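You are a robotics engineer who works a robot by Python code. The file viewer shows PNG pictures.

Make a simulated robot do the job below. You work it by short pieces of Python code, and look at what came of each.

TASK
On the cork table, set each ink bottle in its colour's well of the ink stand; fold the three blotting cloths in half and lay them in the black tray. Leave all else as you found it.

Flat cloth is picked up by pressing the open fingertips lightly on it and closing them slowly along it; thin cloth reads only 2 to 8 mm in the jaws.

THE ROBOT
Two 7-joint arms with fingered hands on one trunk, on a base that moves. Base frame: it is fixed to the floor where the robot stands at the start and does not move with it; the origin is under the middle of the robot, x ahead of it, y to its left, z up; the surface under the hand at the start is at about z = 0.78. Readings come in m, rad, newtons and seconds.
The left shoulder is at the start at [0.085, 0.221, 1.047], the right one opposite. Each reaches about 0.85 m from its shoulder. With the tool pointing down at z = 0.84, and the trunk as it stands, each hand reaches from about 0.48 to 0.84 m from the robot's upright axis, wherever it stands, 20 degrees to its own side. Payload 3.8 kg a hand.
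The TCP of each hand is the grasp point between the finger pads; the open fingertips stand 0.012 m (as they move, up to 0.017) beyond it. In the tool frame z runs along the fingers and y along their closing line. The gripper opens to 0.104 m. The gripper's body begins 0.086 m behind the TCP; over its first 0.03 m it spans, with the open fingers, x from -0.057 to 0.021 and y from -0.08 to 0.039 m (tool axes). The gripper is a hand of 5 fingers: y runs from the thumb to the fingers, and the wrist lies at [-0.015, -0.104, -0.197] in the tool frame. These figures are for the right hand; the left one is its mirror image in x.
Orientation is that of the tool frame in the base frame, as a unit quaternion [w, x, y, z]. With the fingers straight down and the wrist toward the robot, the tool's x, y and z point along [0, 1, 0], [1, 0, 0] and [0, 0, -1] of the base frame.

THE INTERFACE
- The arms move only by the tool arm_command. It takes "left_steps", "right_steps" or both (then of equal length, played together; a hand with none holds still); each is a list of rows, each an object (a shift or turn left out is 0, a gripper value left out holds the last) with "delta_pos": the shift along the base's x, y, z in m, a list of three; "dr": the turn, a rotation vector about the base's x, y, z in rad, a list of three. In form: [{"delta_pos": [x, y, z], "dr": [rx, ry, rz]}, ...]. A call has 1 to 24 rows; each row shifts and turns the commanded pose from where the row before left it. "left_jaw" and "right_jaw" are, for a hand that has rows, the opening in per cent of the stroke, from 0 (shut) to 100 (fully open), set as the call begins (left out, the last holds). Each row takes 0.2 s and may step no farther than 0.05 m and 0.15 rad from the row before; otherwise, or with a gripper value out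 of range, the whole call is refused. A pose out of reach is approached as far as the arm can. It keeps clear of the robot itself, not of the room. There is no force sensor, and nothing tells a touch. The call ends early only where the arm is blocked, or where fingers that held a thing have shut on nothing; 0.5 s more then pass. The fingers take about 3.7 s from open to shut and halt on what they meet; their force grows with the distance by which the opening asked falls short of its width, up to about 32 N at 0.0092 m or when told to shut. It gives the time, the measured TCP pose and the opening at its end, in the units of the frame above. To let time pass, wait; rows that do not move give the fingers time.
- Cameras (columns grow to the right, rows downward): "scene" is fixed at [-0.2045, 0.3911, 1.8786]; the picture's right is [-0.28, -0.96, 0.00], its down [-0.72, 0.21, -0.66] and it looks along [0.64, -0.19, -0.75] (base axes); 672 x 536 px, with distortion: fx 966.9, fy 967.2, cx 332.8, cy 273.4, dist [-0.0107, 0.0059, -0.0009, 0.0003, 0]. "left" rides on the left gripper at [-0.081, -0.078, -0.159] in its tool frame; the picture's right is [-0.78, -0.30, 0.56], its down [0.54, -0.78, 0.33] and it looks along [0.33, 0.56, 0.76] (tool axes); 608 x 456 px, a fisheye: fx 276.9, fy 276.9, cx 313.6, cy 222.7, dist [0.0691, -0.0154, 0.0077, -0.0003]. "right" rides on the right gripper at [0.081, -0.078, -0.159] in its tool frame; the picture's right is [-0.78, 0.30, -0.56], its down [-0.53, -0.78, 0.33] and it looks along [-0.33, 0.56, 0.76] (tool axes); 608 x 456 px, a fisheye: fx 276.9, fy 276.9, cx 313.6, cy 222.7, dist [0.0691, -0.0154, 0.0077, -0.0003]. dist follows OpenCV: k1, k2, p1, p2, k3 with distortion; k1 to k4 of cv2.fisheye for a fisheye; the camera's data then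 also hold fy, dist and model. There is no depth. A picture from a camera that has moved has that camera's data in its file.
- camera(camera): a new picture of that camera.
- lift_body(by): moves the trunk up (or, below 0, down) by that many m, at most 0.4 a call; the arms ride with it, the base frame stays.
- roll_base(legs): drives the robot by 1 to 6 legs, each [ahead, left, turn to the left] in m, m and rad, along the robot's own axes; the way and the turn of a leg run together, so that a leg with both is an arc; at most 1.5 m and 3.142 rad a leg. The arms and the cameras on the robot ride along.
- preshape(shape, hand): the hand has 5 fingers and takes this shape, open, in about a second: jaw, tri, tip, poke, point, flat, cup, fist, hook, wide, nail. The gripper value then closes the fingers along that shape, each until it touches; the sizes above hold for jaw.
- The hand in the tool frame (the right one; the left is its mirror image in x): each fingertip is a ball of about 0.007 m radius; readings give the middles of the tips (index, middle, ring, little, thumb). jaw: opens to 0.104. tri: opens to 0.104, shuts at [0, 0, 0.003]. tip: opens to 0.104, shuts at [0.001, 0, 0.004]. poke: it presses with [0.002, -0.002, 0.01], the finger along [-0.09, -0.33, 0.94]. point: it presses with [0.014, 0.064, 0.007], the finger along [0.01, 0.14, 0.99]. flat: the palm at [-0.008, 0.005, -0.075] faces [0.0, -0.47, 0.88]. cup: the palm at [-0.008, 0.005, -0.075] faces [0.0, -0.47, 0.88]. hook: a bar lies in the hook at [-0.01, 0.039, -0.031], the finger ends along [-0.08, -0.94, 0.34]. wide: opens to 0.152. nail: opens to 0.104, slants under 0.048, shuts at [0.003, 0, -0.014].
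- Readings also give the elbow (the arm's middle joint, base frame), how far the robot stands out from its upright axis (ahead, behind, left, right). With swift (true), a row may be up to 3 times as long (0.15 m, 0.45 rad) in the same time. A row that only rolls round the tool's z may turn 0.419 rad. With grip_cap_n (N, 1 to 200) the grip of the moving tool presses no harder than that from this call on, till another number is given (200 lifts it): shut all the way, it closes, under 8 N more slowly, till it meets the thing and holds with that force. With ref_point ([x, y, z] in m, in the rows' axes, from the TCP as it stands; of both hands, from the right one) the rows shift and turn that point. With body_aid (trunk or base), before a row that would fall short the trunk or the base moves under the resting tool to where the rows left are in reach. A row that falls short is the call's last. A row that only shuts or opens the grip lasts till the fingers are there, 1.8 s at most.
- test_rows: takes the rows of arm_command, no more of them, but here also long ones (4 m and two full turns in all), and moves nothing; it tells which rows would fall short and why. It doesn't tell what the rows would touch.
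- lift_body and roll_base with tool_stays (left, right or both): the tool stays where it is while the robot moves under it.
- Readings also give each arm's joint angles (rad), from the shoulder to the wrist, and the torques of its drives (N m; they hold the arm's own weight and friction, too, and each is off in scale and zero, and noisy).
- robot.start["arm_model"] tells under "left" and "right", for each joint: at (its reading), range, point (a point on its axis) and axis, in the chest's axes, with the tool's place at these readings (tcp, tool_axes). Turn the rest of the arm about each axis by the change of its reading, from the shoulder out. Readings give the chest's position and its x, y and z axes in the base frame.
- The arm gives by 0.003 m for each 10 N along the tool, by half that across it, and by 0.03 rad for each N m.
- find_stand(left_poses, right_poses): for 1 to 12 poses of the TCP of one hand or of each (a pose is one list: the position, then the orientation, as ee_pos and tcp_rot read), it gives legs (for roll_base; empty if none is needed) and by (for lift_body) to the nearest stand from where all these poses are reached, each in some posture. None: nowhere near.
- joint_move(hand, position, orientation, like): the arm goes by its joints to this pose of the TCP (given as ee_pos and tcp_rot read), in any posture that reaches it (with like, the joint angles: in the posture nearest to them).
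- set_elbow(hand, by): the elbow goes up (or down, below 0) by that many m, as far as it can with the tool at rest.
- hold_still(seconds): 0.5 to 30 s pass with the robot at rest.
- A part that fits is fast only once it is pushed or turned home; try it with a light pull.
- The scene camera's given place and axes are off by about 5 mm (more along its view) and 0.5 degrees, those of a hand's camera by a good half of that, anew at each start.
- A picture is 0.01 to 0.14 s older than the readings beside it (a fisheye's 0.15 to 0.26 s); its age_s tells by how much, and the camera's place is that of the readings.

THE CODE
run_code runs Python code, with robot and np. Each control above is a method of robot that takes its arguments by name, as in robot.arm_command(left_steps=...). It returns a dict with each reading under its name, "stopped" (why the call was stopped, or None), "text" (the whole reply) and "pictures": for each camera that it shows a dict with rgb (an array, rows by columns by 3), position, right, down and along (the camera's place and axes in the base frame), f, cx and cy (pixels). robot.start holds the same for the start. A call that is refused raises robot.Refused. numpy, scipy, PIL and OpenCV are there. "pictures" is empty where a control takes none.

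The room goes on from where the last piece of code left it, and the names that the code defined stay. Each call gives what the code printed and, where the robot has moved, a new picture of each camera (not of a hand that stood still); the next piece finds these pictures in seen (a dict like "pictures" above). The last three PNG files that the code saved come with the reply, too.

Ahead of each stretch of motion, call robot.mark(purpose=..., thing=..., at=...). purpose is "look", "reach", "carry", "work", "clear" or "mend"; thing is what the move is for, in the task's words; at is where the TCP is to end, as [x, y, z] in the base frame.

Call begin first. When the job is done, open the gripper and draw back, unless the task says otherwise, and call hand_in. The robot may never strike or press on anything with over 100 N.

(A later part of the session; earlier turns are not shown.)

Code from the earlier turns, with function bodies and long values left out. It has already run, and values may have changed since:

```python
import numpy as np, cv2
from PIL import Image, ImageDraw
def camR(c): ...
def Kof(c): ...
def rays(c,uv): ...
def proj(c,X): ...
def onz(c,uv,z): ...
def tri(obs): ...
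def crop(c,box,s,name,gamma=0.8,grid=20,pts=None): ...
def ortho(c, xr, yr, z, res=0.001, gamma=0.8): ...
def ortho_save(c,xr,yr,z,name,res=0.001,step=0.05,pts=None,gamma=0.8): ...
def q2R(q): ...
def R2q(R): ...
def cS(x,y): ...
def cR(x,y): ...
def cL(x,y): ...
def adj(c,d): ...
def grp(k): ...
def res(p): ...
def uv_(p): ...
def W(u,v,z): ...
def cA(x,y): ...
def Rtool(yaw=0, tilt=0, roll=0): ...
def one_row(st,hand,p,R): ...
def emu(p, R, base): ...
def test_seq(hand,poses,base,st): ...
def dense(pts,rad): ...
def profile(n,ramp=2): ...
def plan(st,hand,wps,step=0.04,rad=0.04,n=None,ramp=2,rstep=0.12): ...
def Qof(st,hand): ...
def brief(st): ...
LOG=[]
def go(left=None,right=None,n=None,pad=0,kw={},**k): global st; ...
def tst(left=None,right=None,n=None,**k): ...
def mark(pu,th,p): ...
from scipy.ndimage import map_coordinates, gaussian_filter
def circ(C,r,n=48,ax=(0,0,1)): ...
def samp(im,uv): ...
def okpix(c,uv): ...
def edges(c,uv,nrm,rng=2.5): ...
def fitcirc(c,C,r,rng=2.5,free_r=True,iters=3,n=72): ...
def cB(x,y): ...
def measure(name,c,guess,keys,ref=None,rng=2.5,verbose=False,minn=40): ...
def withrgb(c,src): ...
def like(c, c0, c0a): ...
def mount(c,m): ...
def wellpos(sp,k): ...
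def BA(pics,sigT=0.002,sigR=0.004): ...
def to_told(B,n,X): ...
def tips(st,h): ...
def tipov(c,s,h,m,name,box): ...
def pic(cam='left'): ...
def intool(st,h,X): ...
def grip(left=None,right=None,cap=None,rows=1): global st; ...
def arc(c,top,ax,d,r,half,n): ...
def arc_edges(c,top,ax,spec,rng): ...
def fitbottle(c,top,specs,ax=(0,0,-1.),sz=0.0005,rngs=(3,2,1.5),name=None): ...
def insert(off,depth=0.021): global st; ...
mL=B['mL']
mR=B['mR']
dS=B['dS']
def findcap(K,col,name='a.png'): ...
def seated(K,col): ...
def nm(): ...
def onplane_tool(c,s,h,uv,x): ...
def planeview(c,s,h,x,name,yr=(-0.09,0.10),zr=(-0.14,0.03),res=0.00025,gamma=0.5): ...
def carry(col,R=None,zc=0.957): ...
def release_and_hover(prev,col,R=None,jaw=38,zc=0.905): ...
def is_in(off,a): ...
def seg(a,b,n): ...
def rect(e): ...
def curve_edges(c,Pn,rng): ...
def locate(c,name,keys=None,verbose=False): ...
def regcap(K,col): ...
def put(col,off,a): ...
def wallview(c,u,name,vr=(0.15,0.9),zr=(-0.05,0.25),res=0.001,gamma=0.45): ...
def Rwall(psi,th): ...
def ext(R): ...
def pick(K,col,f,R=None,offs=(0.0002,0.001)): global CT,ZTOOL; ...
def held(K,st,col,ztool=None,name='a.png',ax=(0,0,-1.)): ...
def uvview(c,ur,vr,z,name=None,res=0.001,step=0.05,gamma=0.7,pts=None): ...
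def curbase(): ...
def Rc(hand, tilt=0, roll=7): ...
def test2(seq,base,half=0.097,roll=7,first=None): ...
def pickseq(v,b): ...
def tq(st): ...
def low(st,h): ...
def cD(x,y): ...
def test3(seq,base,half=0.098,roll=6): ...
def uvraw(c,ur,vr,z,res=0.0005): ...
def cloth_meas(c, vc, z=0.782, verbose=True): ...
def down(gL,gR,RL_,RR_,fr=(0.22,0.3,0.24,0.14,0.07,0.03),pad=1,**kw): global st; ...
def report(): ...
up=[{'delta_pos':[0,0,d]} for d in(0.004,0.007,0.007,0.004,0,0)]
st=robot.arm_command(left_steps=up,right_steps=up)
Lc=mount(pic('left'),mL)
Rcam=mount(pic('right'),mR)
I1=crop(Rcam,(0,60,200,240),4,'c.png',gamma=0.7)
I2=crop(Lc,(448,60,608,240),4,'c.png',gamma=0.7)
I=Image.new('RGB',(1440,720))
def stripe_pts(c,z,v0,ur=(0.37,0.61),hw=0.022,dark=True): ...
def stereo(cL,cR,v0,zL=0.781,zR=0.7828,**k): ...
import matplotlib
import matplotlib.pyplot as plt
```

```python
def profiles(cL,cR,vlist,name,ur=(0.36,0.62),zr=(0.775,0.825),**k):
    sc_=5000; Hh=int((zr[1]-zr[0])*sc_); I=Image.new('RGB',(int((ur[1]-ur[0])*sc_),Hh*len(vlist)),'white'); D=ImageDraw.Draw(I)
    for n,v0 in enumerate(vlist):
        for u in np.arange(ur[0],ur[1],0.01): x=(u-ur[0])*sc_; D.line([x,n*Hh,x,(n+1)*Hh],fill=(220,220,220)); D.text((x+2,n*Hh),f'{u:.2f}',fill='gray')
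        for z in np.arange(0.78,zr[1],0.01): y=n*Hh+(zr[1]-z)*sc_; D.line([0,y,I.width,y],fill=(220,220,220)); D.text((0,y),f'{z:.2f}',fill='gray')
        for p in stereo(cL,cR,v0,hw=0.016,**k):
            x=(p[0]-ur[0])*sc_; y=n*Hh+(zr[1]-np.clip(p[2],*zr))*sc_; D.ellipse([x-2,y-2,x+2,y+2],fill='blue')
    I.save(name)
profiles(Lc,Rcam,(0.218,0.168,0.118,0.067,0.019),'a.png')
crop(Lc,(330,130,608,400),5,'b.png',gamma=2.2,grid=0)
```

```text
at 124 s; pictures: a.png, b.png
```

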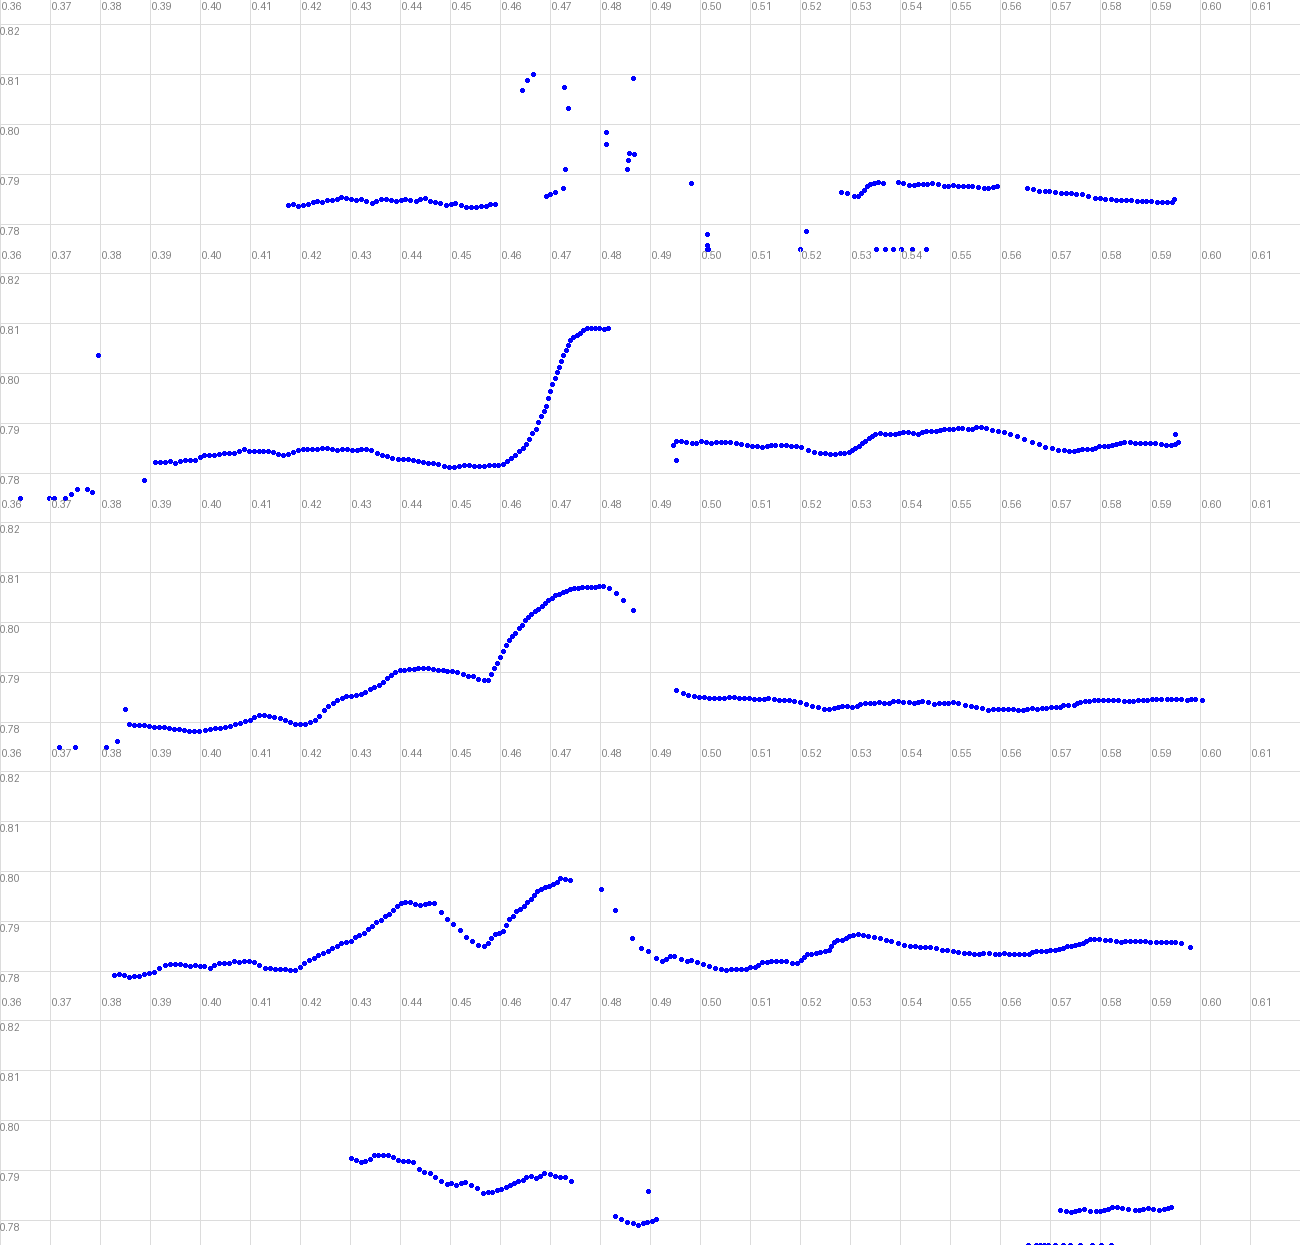

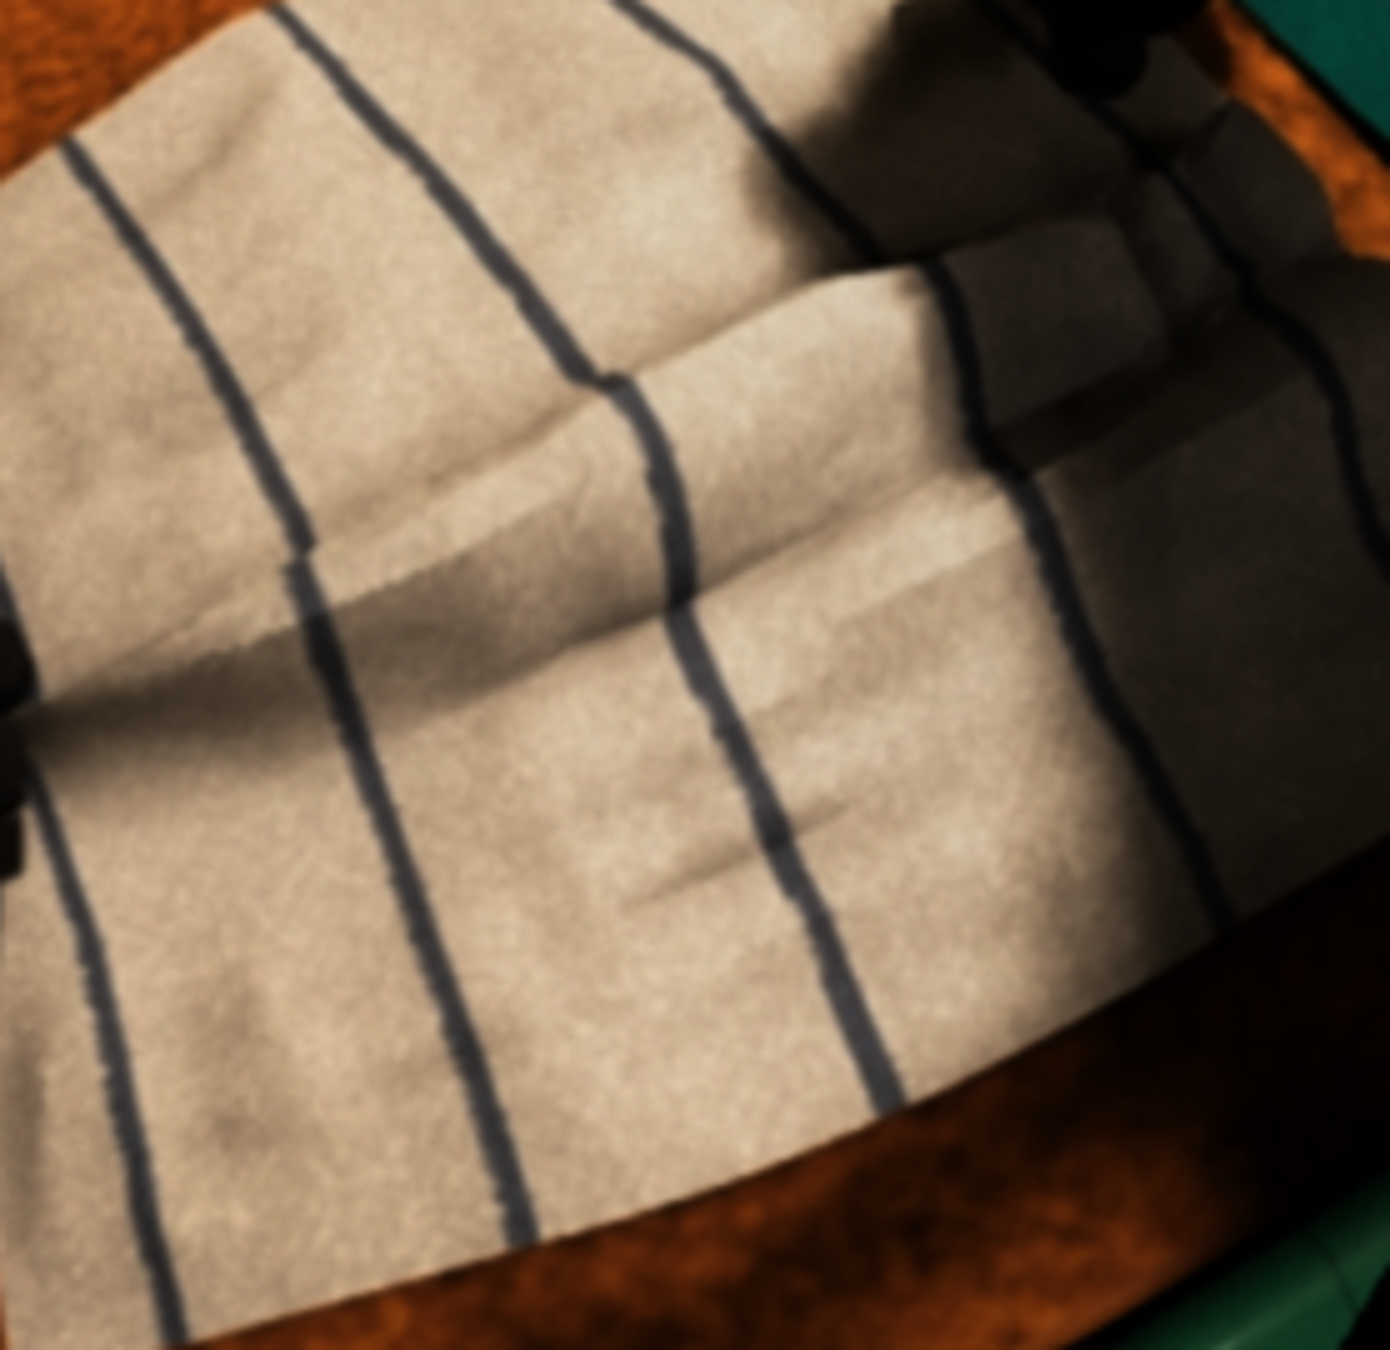

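```python
mark('mend','white blotting cloth',W(0.43,0.215,0.796))
st=robot.preshape(shape='tip',hand='left'); st=robot.preshape(shape='tip',hand='right'); report()
Lc=mount(pic('left'),mL); Rcam=mount(pic('right'),mR)
for n,c,z in zip('ab',(Lc,Rcam),(0.781,0.7828)): uvview(c,(0.33,0.65),(-0.05,0.28),z,n+'.png',res=0.0005,step=0.02,gamma=0.9)
profiles(Lc,Rcam,(0.218,0.168,0.118,0.067,0.019),'c.png')
```

```text
t 126.3 stopped None
left xyz [0.457  0.2747 0.8145] uvz [0.4883 0.2141 0.8145] w 0.091 zaxis [ 0.0432 -0.0991 -0.9941] j [1.164, 1.499, -1.011, 2.108, 1.101, -0.909, 0.784]
right xyz [0.4815 0.0818 0.8154] uvz [0.488  0.0196 0.8154] w 0.1003 zaxis [ 0.0237  0.112  -0.9934] j [1.438, 0.14, -1.321, 1.707, 0.529, -1.595, 1.41]
left tq [7.94, 5.85, 7.57, 0.89, -0.37, 0.53, 0.0] tip bottoms [0.807  0.853  0.8589 0.8641 0.8043] [[-0.0001, 0.0592, 0.0023], [0.0084, -0.0041, -0.0468], [0.0246, -0.0075, -0.0545], [0.0372, -0.0082, -0.0611], [0.0009, -0.059, 0.0013]]
right tq [15.2, -4.81, 6.78, 3.19, -0.76, 0.5, -0.1] tip bottoms [0.8088 0.8527 0.8585 0.8622 0.8047] [[0.0039, 0.0568, 0.0022], [-0.0099, -0.0027, -0.0458], [-0.0234, -0.0075, -0.0533], [-0.035, -0.0087, -0.0583], [-0.0051, -0.0591, 0.0009]]
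at 127 s; pictures: scene, right, left, a.png, b.png, c.png
```

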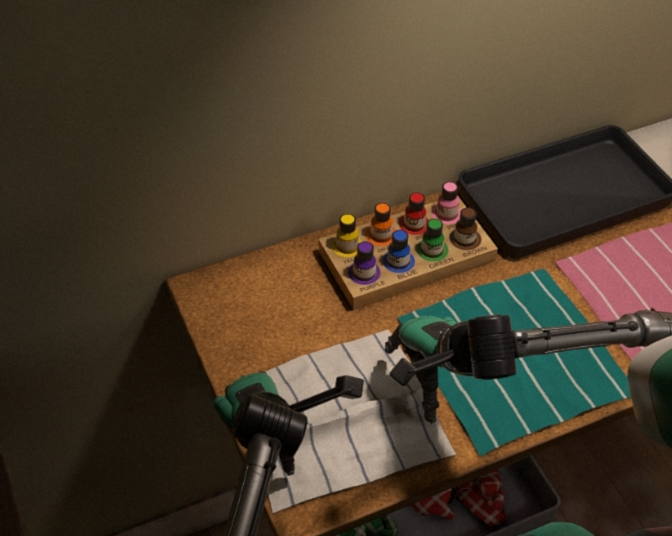

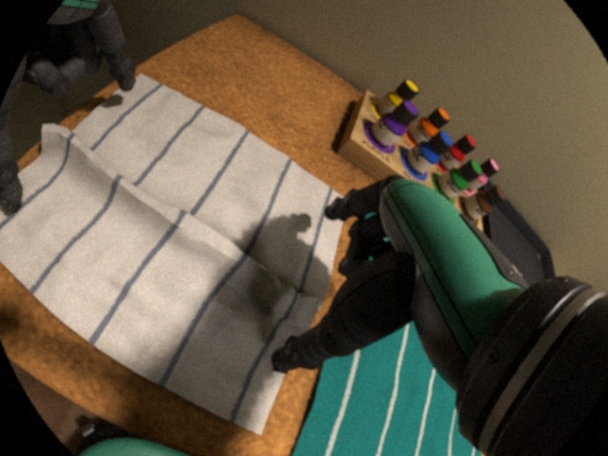

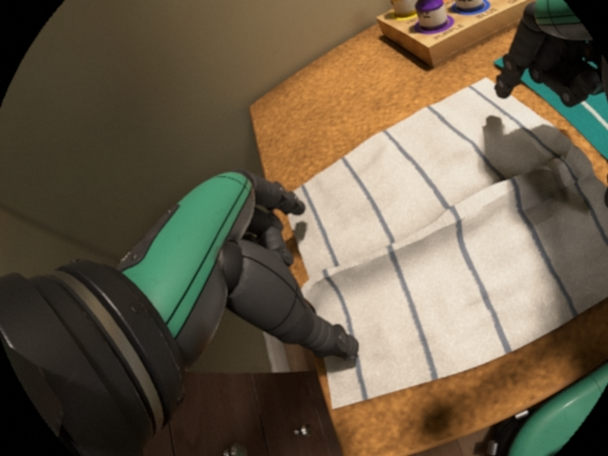

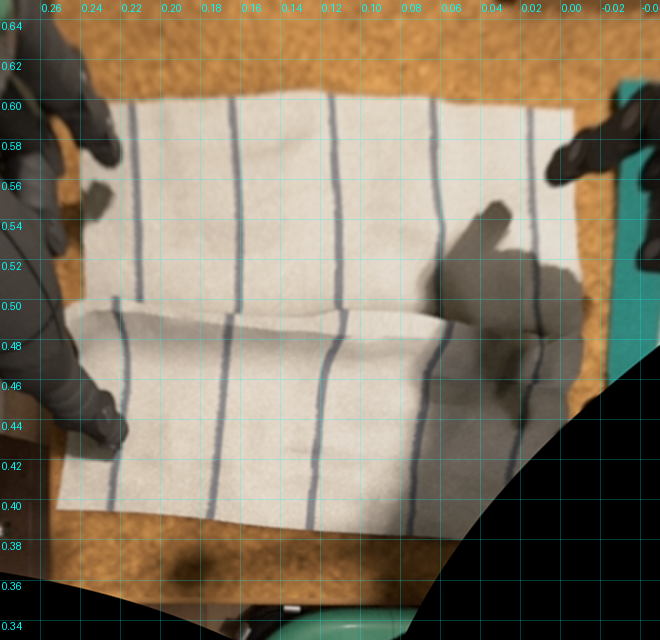

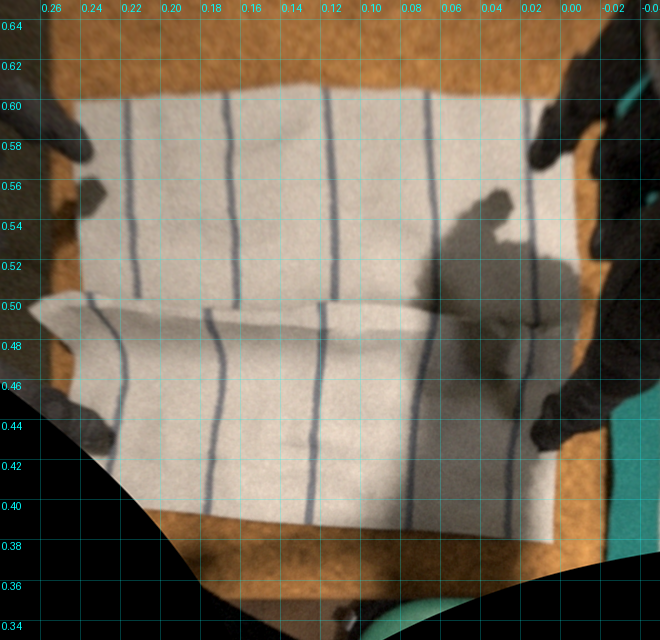

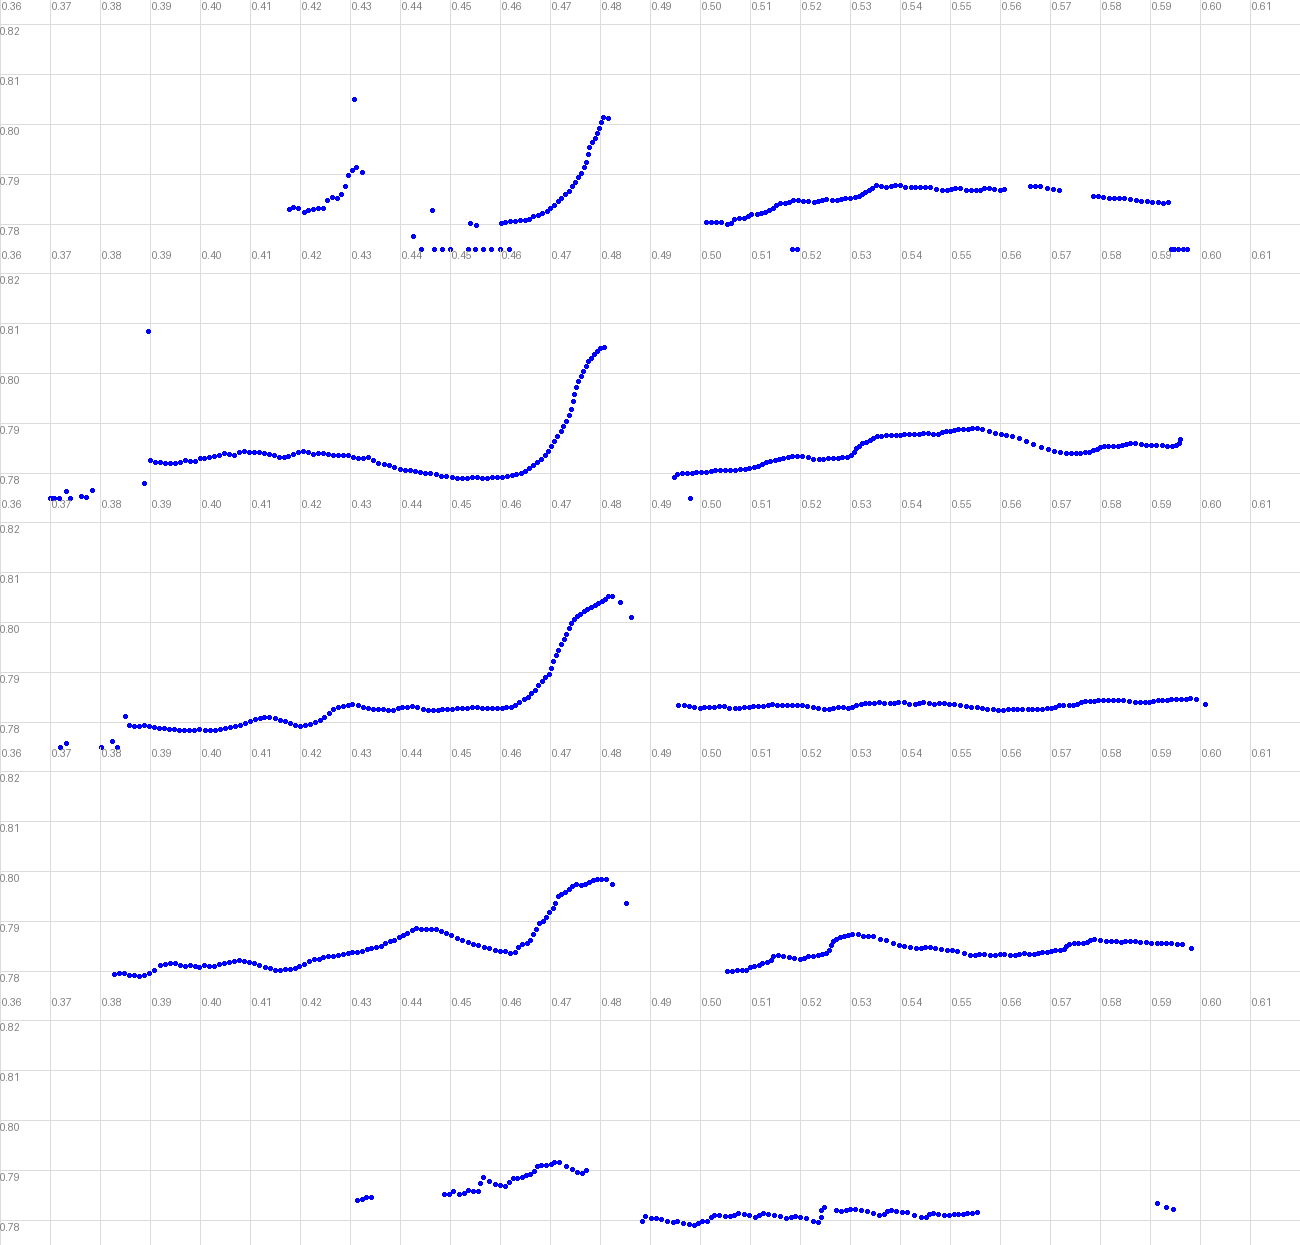

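```python
SURF={'left':0.7815,'right':0.7837}
def tip_pose(h,R,i,u,v,z):  # TCP that puts the bottom of fingertip i at (u,v,z)
    return W(u,v,z+0.007)-R@np.array(st[h+'_fingertips'][i])
RL6,RR6=Rc('left',6,6),Rc('right',6,6)
a0=tip_pose('left',RL6,4,0.416,0.220,SURF['left']-0.002); b0=tip_pose('right',RR6,4,0.401,0.032,SURF['right']-0.002)
a1=a0+W(-0.046,-0.005,0); b1=b0+W(-0.030,-0.005,0)
ok=tst([(a0+[0,0,0.015],RL6),(a0,RL6),(a1,RL6)],[(b0+[0,0,0.015],RR6),(b0,RR6),(b1,RR6)],step=0.015,rad=0.005)
if ok:
    mark('mend','white blotting cloth',a1)
    go([(a0+[0,0,0.018],RL6),(a0,RL6)],[(b0+[0,0,0.018],RR6),(b0,RR6)],step=0.011,rad=0.012,ramp=3); report()
    if st['stopped'] is None:
        f=np.diff(profile(7,2))
        st=robot.arm_command(left_steps=[{'delta_pos':((a1-a0)*x).tolist()} for x in f],right_steps=[{'delta_pos':((b1-b0)*x).tolist()} for x in f]); LOG.append(st); report()
    Lc=mount(pic('left'),mL); Rcam=mount(pic('right'),mR)
    for n,c,z in zip('ab',(Lc,Rcam),(0.781,0.7828)): uvview(c,(0.33,0.65),(-0.05,0.28),z,n+'.png',res=0.0005,step=0.02,gamma=0.9)
```

```text
8 rows: every row is in reach
t 131.7 stopped None
left xyz [0.4425 0.278  0.7955] uvz [0.4744 0.2192 0.7955] w 0.0918 zaxis [ 0.1148 -0.0961 -0.9887] j [1.093, 1.592, -1.063, 2.176, 0.956, -0.738, 0.899]
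right xyz [0.4507 0.0956 0.7975] uvz [0.4592 0.0372 0.7975] w 0.098 zaxis [ 0.0825  0.1187 -0.9895] j [1.408, 0.106, -1.407, 1.763, 0.426, -1.621, 1.515]
left tq [5.89, 5.7, 5.92, 0.79, -0.18, 0.13, -0.09] tip bottoms [0.7923 0.8334 0.8389 0.844  0.781 ] [[-0.0001, 0.0592, 0.0023], [0.0084, -0.0041, -0.0468], [0.0246, -0.0075, -0.0545], [0.0372, -0.0082, -0.0611], [0.0001, -0.0588, 0.0015]]
right tq [13.02, -4.07, 5.57, 2.74, -0.33, 0.27, -0.21] tip bottoms [0.7942 0.8362 0.8421 0.847  0.7826] [[0.0008, 0.0594, 0.0022], [-0.0082, -0.0022, -0.0473], [-0.0252, -0.008, -0.0556], [-0.0364, -0.0076, -0.0618], [-0.0005, -0.0607, 0.0019]]
t 133.8 stopped None
left xyz [0.3986 0.2671 0.7963] uvz [0.4295 0.214  0.7963] w 0.0855 zaxis [ 0.1132 -0.0948 -0.989 ] j [1.063, 1.749, -1.094, 2.335, 0.892, -0.675, 1.011]
right xyz [0.4231 0.0862 0.7983] uvz [0.4306 0.0314 0.7983] w 0.0921 zaxis [ 0.084   0.1201 -0.9892] j [1.384, 0.124, -1.417, 1.864, 0.403, -1.695, 1.557]
left tq [2.61, 6.34, 4.13, 1.53, 0.11, -0.02, -0.07] tip bottoms [0.793  0.8343 0.8398 0.8449 0.7817] [[-0.0001, 0.0592, 0.0023], [0.0084, -0.0041, -0.0468], [0.0246, -0.0075, -0.0545], [0.0372, -0.0082, -0.0611], [-0.0019, -0.048, 0.003]]
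right tq [11.83, -4.64, 5.67, 2.93, -0.34, 0.19, -0.24] tip bottoms [0.7951 0.837  0.8428 0.8478 0.7833] [[0.0008, 0.0594, 0.0022], [-0.0082, -0.0022, -0.0473], [-0.0252, -0.008, -0.0556], [-0.0364, -0.0076, -0.0618], [0.0004, -0.0519, 0.0029]]
at 135 s; pictures: scene, right, left, a.png, b.png
```

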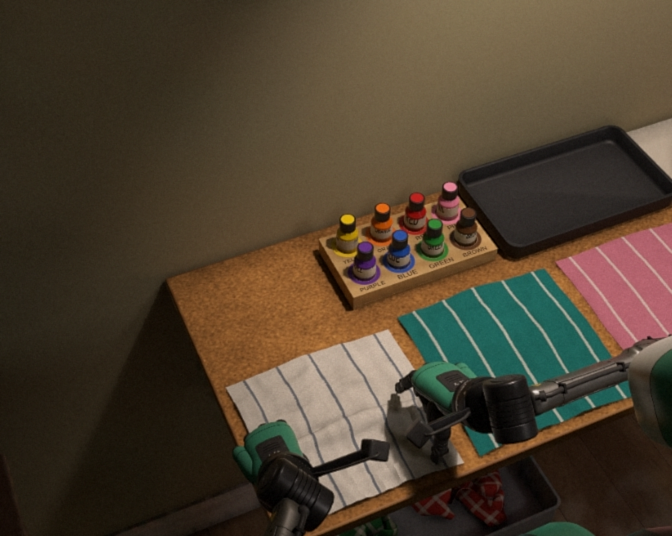

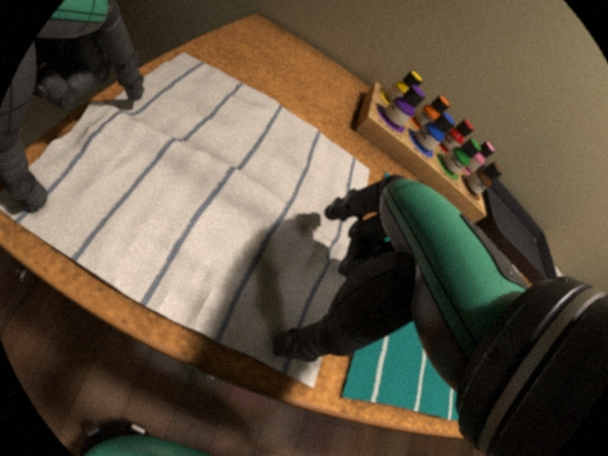

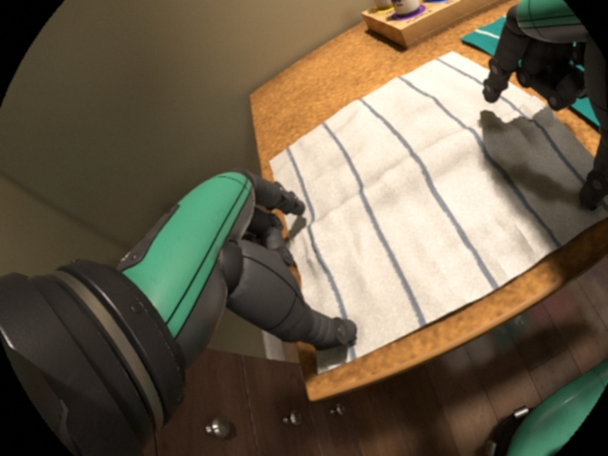

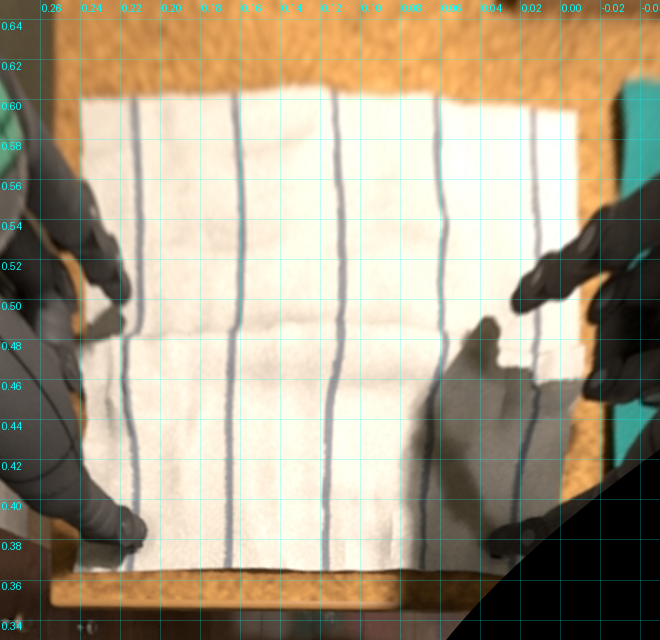

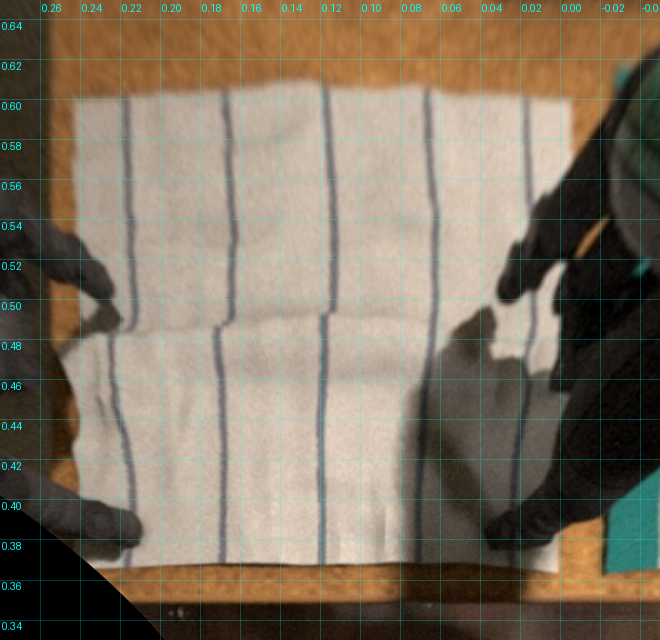

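```python
RL0,RR0=Rc('left',0.5,6),Rc('right',0.5,6)
e=[{'delta_pos':(W(du,0,dz)).tolist()} for du,dz in((-0.002,0.0012),(-0.001,0.0015),(0,0.003),(0,0.008))]
st=robot.arm_command(left_steps=e,right_steps=e); LOG.append(st); brief(st)
Lw=[(W(0.445,0.215,0.822),None),(W(0.477,0.216,0.812),RL0)]; Rw=[(W(0.445,0.027,0.823),None),(W(0.477,0.02,0.814),RR0)]
mark('reach','white blotting cloth',W(0.477,0.216,0.792))
go(Lw,Rw,n=8,rad=0.015,pad=4,kw=dict(left_jaw=40,right_jaw=40)); report()
Lc=mount(pic('left'),mL); Rcam=mount(pic('right'),mR)
for n,c,z in zip('ab',(Lc,Rcam),(0.781,0.7828)): uvview(c,(0.33,0.65),(-0.05,0.28),z,n+'.png',res=0.0005,step=0.02,gamma=0.9)
profiles(Lc,Rcam,(0.216,0.166,0.116,0.066,0.017),'c.png')
```

```text
t 138.2 stopped None
left xyz [0.3944 0.2666 0.8081] uvz [0.4252 0.214  0.8081] w 0.0921 zaxis [ 0.1158 -0.0918 -0.989 ] j [1.073, 1.78, -1.073, 2.361, 0.932, -0.682, 0.997]
right xyz [0.4192 0.0863 0.8105] uvz [0.4268 0.032  0.8105] w 0.0977 zaxis [ 0.0853  0.1189 -0.9892] j [1.395, 0.117, -1.398, 1.883, 0.415, -1.726, 1.55]
t 140.9 stopped None
left xyz [0.4457 0.2748 0.8122] uvz [0.4772 0.2156 0.8122] w 0.0403 zaxis [ 0.0248 -0.0989 -0.9948] j [1.105, 1.529, -0.963, 2.135, 1.115, -0.909, 0.782]
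right xyz [0.4702 0.0809 0.8136] uvz [0.4767 0.0202 0.8136] w 0.0418 zaxis [-0.0051  0.103  -0.9947] j [1.426, 0.133, -1.311, 1.721, 0.543, -1.632, 1.417]
left tq [7.46, 6.8, 7.53, 0.86, -0.36, 0.5, 0.0] tip bottoms [0.8021 0.8509 0.8568 0.8622 0.8023] [[-0.0003, 0.0279, 0.0035], [0.0084, -0.0041, -0.0468], [0.0246, -0.0075, -0.0545], [0.0362, -0.0081, -0.0611], [-0.0008, -0.0297, 0.0026]]
right tq [14.81, -3.66, 7.0, 3.38, -0.71, 0.47, -0.15] tip bottoms [0.8024 0.8527 0.8592 0.8643 0.8033] [[0.0007, 0.0262, 0.0045], [-0.009, -0.0043, -0.0473], [-0.0252, -0.008, -0.0556], [-0.0364, -0.0076, -0.0618], [0.0002, -0.0284, 0.0031]]
at 141 s; pictures: scene, right, left, a.png, b.png, c.png
```

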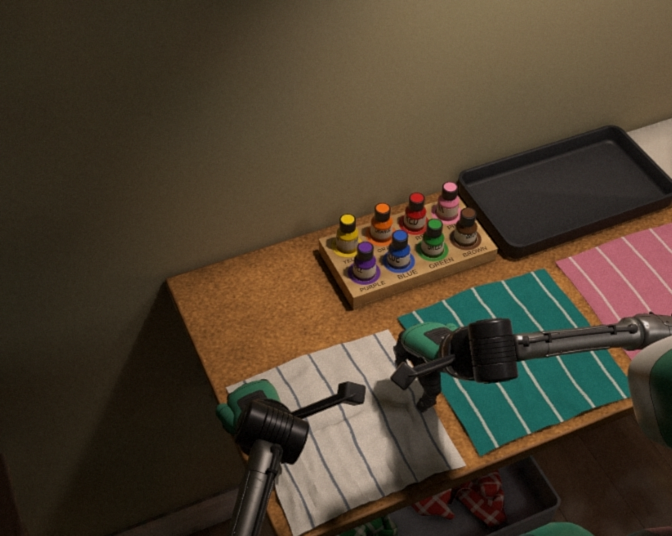

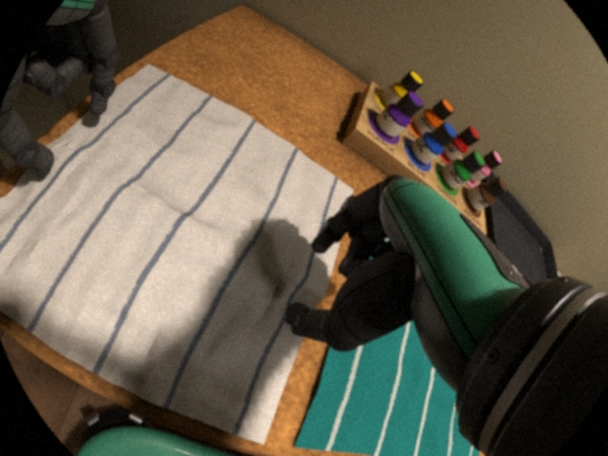

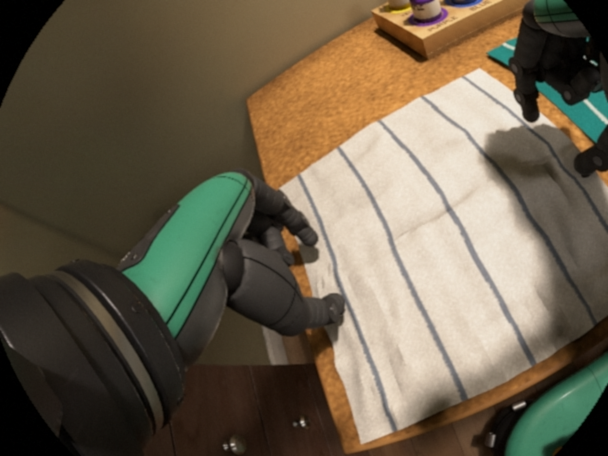

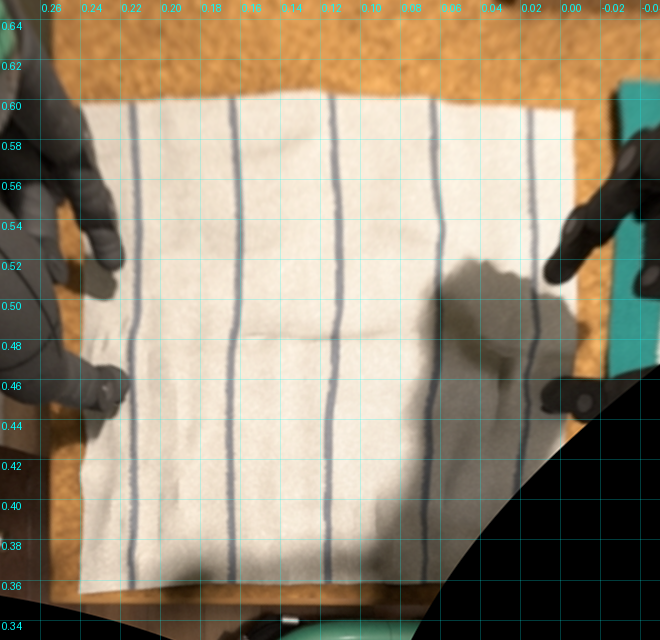

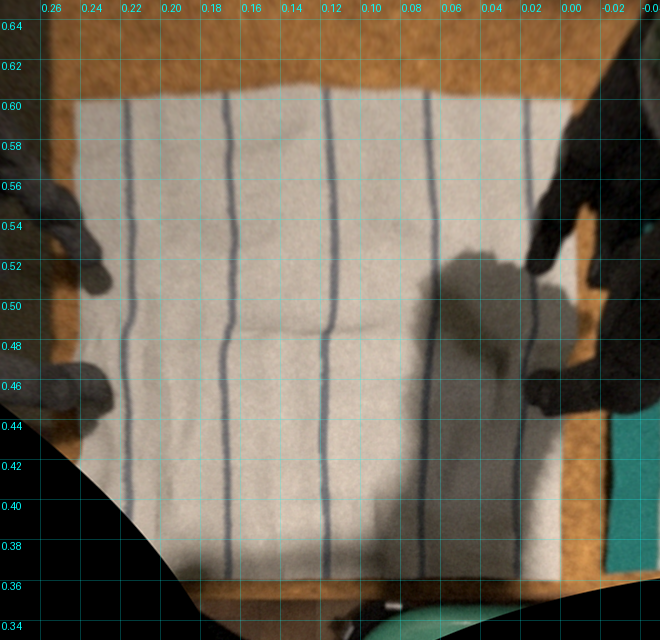

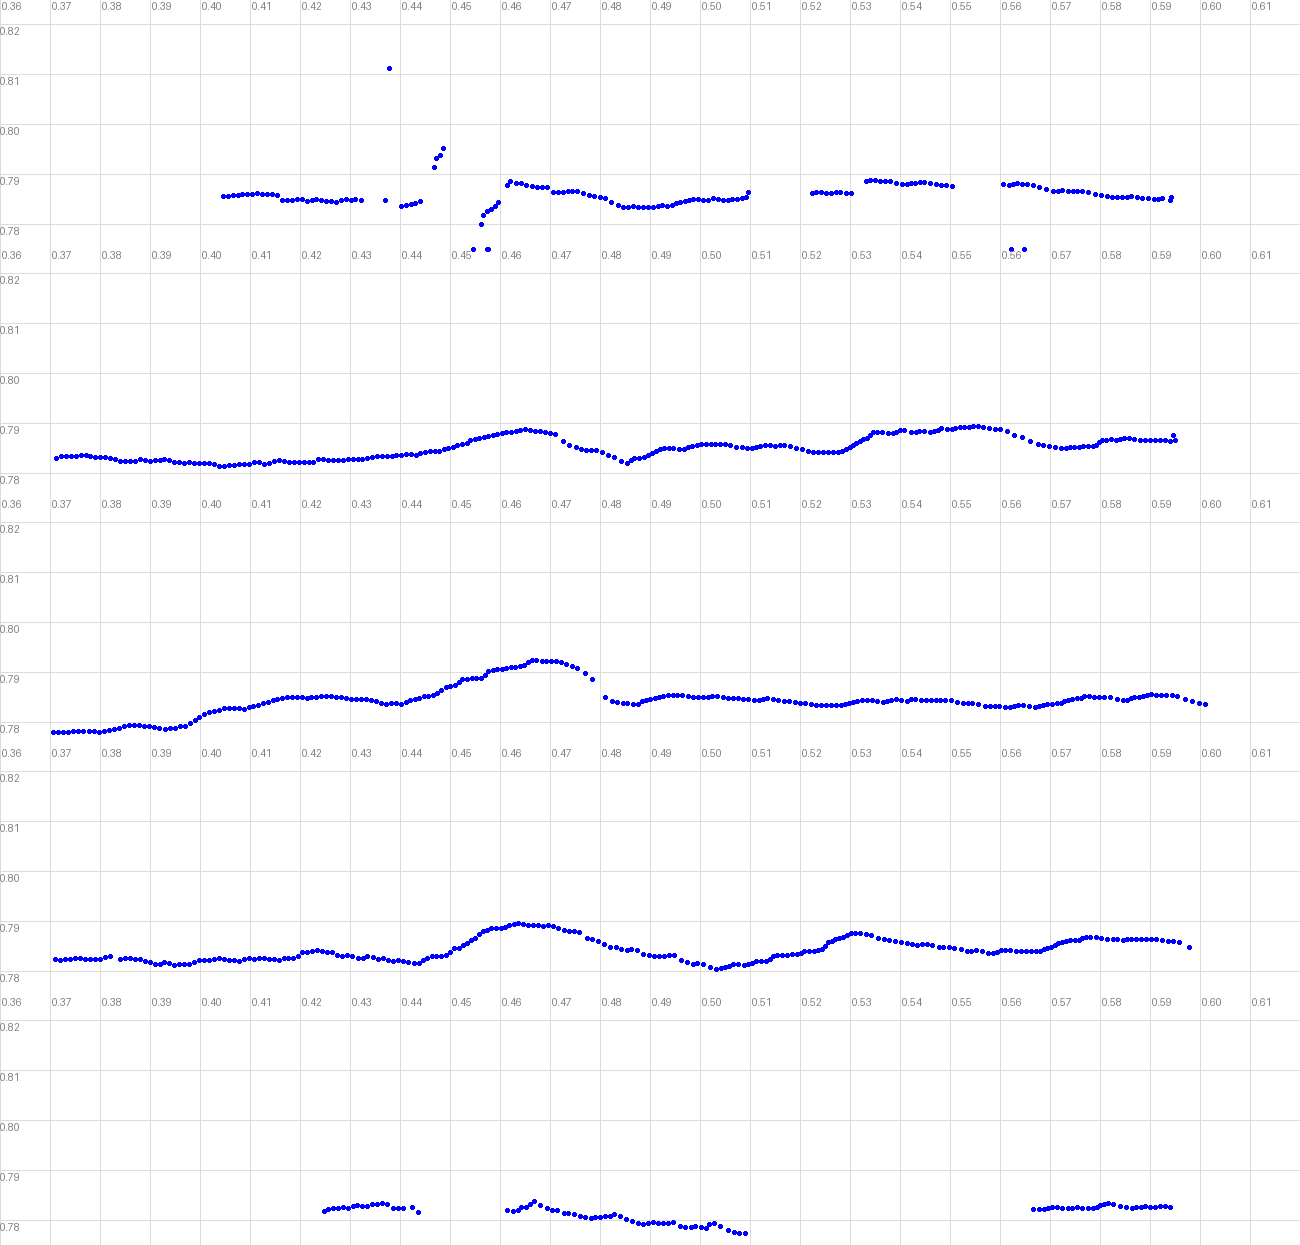

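```python
RL1,RR1=Rc('left',1,6),Rc('right',1,6)
gL=W(0.480,0.2165,SURF['left']+0.0103-0.0017); gR=W(0.481,0.019,SURF['right']+0.0103-0.0017)
down(gL,gR,RL1,RR1,left_jaw=34,right_jaw=34); report()
mark('work','white blotting cloth',st['left_ee_pos'])
grip(left=0,right=0,cap=7,rows=2); report()
def views(vr=(-0.05,0.28),stripes=None,ur=(0.33,0.65)):
    global Lc,Rcam
    Lc=mount(pic('left'),mL); Rcam=mount(pic('right'),mR)
    Is=[uvview(c,ur,vr,z,None,res=0.0005,step=0.02,gamma=0.9) for c,z in zip((Lc,Rcam),(0.781,0.7828))]
    I=Image.new('RGB',(Is[0].width*2,Is[0].height)); I.paste(Is[0],(0,0)); I.paste(Is[1],(Is[0].width,0)); I.save('a.png')
    I1=crop(Rcam,(0,60,200,240),4,'c.png',gamma=0.7); I2=crop(Lc,(448,60,608,240),4,'c.png',gamma=0.7)
    I=Image.new('RGB',(1440,720)); I.paste(I1,(0,0)); I.paste(I2,(800,0)); I.save('c.png')
    if stripes: profiles(Lc,Rcam,stripes,'b.png')
views(stripes=(0.166,0.116,0.066))
```

```text
t 142.4 stopped None
left xyz [0.4485 0.2766 0.7923] uvz [0.4802 0.217  0.7923] w 0.0348 zaxis [ 0.0298 -0.1113 -0.9933] j [1.07, 1.511, -0.986, 2.105, 1.077, -0.853, 0.792]
right xyz [0.4744 0.0799 0.7949] uvz [0.4807 0.0186 0.7949] w 0.034 zaxis [ 0.0049  0.1022 -0.9947] j [1.398, 0.14, -1.335, 1.7, 0.51, -1.59, 1.419]
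left tq [6.6, 5.6, 6.13, 0.7, -0.21, 0.24, -0.07] tip bottoms [0.7821 0.8308 0.8365 0.8425 0.7819] [[-0.0008, 0.0237, 0.0037], [0.0084, -0.0041, -0.0468], [0.0246, -0.0075, -0.0545], [0.0361, -0.0081, -0.0619], [-0.0004, -0.0249, 0.0031]]
right tq [12.81, -3.15, 5.52, 2.47, -0.45, 0.35, -0.26] tip bottoms [0.7836 0.834  0.8405 0.8456 0.7844] [[-0.0002, 0.0248, 0.0047], [-0.009, -0.0043, -0.0473], [-0.0252, -0.008, -0.0556], [-0.0364, -0.0076, -0.0618], [0.0004, -0.0258, 0.0031]]
t 146.1 stopped None
left xyz [0.4477 0.2759 0.7919] uvz [0.4793 0.2164 0.7919] w 0.0 zaxis [ 0.0298 -0.1113 -0.9933] j [1.068, 1.513, -0.988, 2.108, 1.075, -0.852, 0.796]
right xyz [0.4731 0.0802 0.7946] uvz [0.4795 0.0191 0.7946] w 0.0 zaxis [ 0.002   0.1021 -0.9948] j [1.398, 0.14, -1.335, 1.703, 0.51, -1.592, 1.421]
left tq [6.83, 6.27, 6.71, 0.2, -0.5, 0.4, -0.05] tip bottoms [0.7841 0.8426 0.848  0.8511 0.783 ] [[-0.0028, -0.0061, 0.001], [0.0088, -0.0021, -0.0591], [0.0251, -0.005, -0.0665], [0.0367, -0.0056, -0.0709], [0.0003, -0.0157, 0.0016]]
right tq [13.88, -3.04, 5.84, 2.2, -0.92, 0.21, -0.18] tip bottoms [0.7854 0.8406 0.8476 0.8523 0.7849] [[0.0026, -0.0026, 0.0024], [-0.0088, -0.0032, -0.0542], [-0.0249, -0.0079, -0.063], [-0.036, -0.0069, -0.0688], [0.0, -0.0118, 0.0025]]
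at 146 s; pictures: scene, right, left, a.png, c.png, b.png
```

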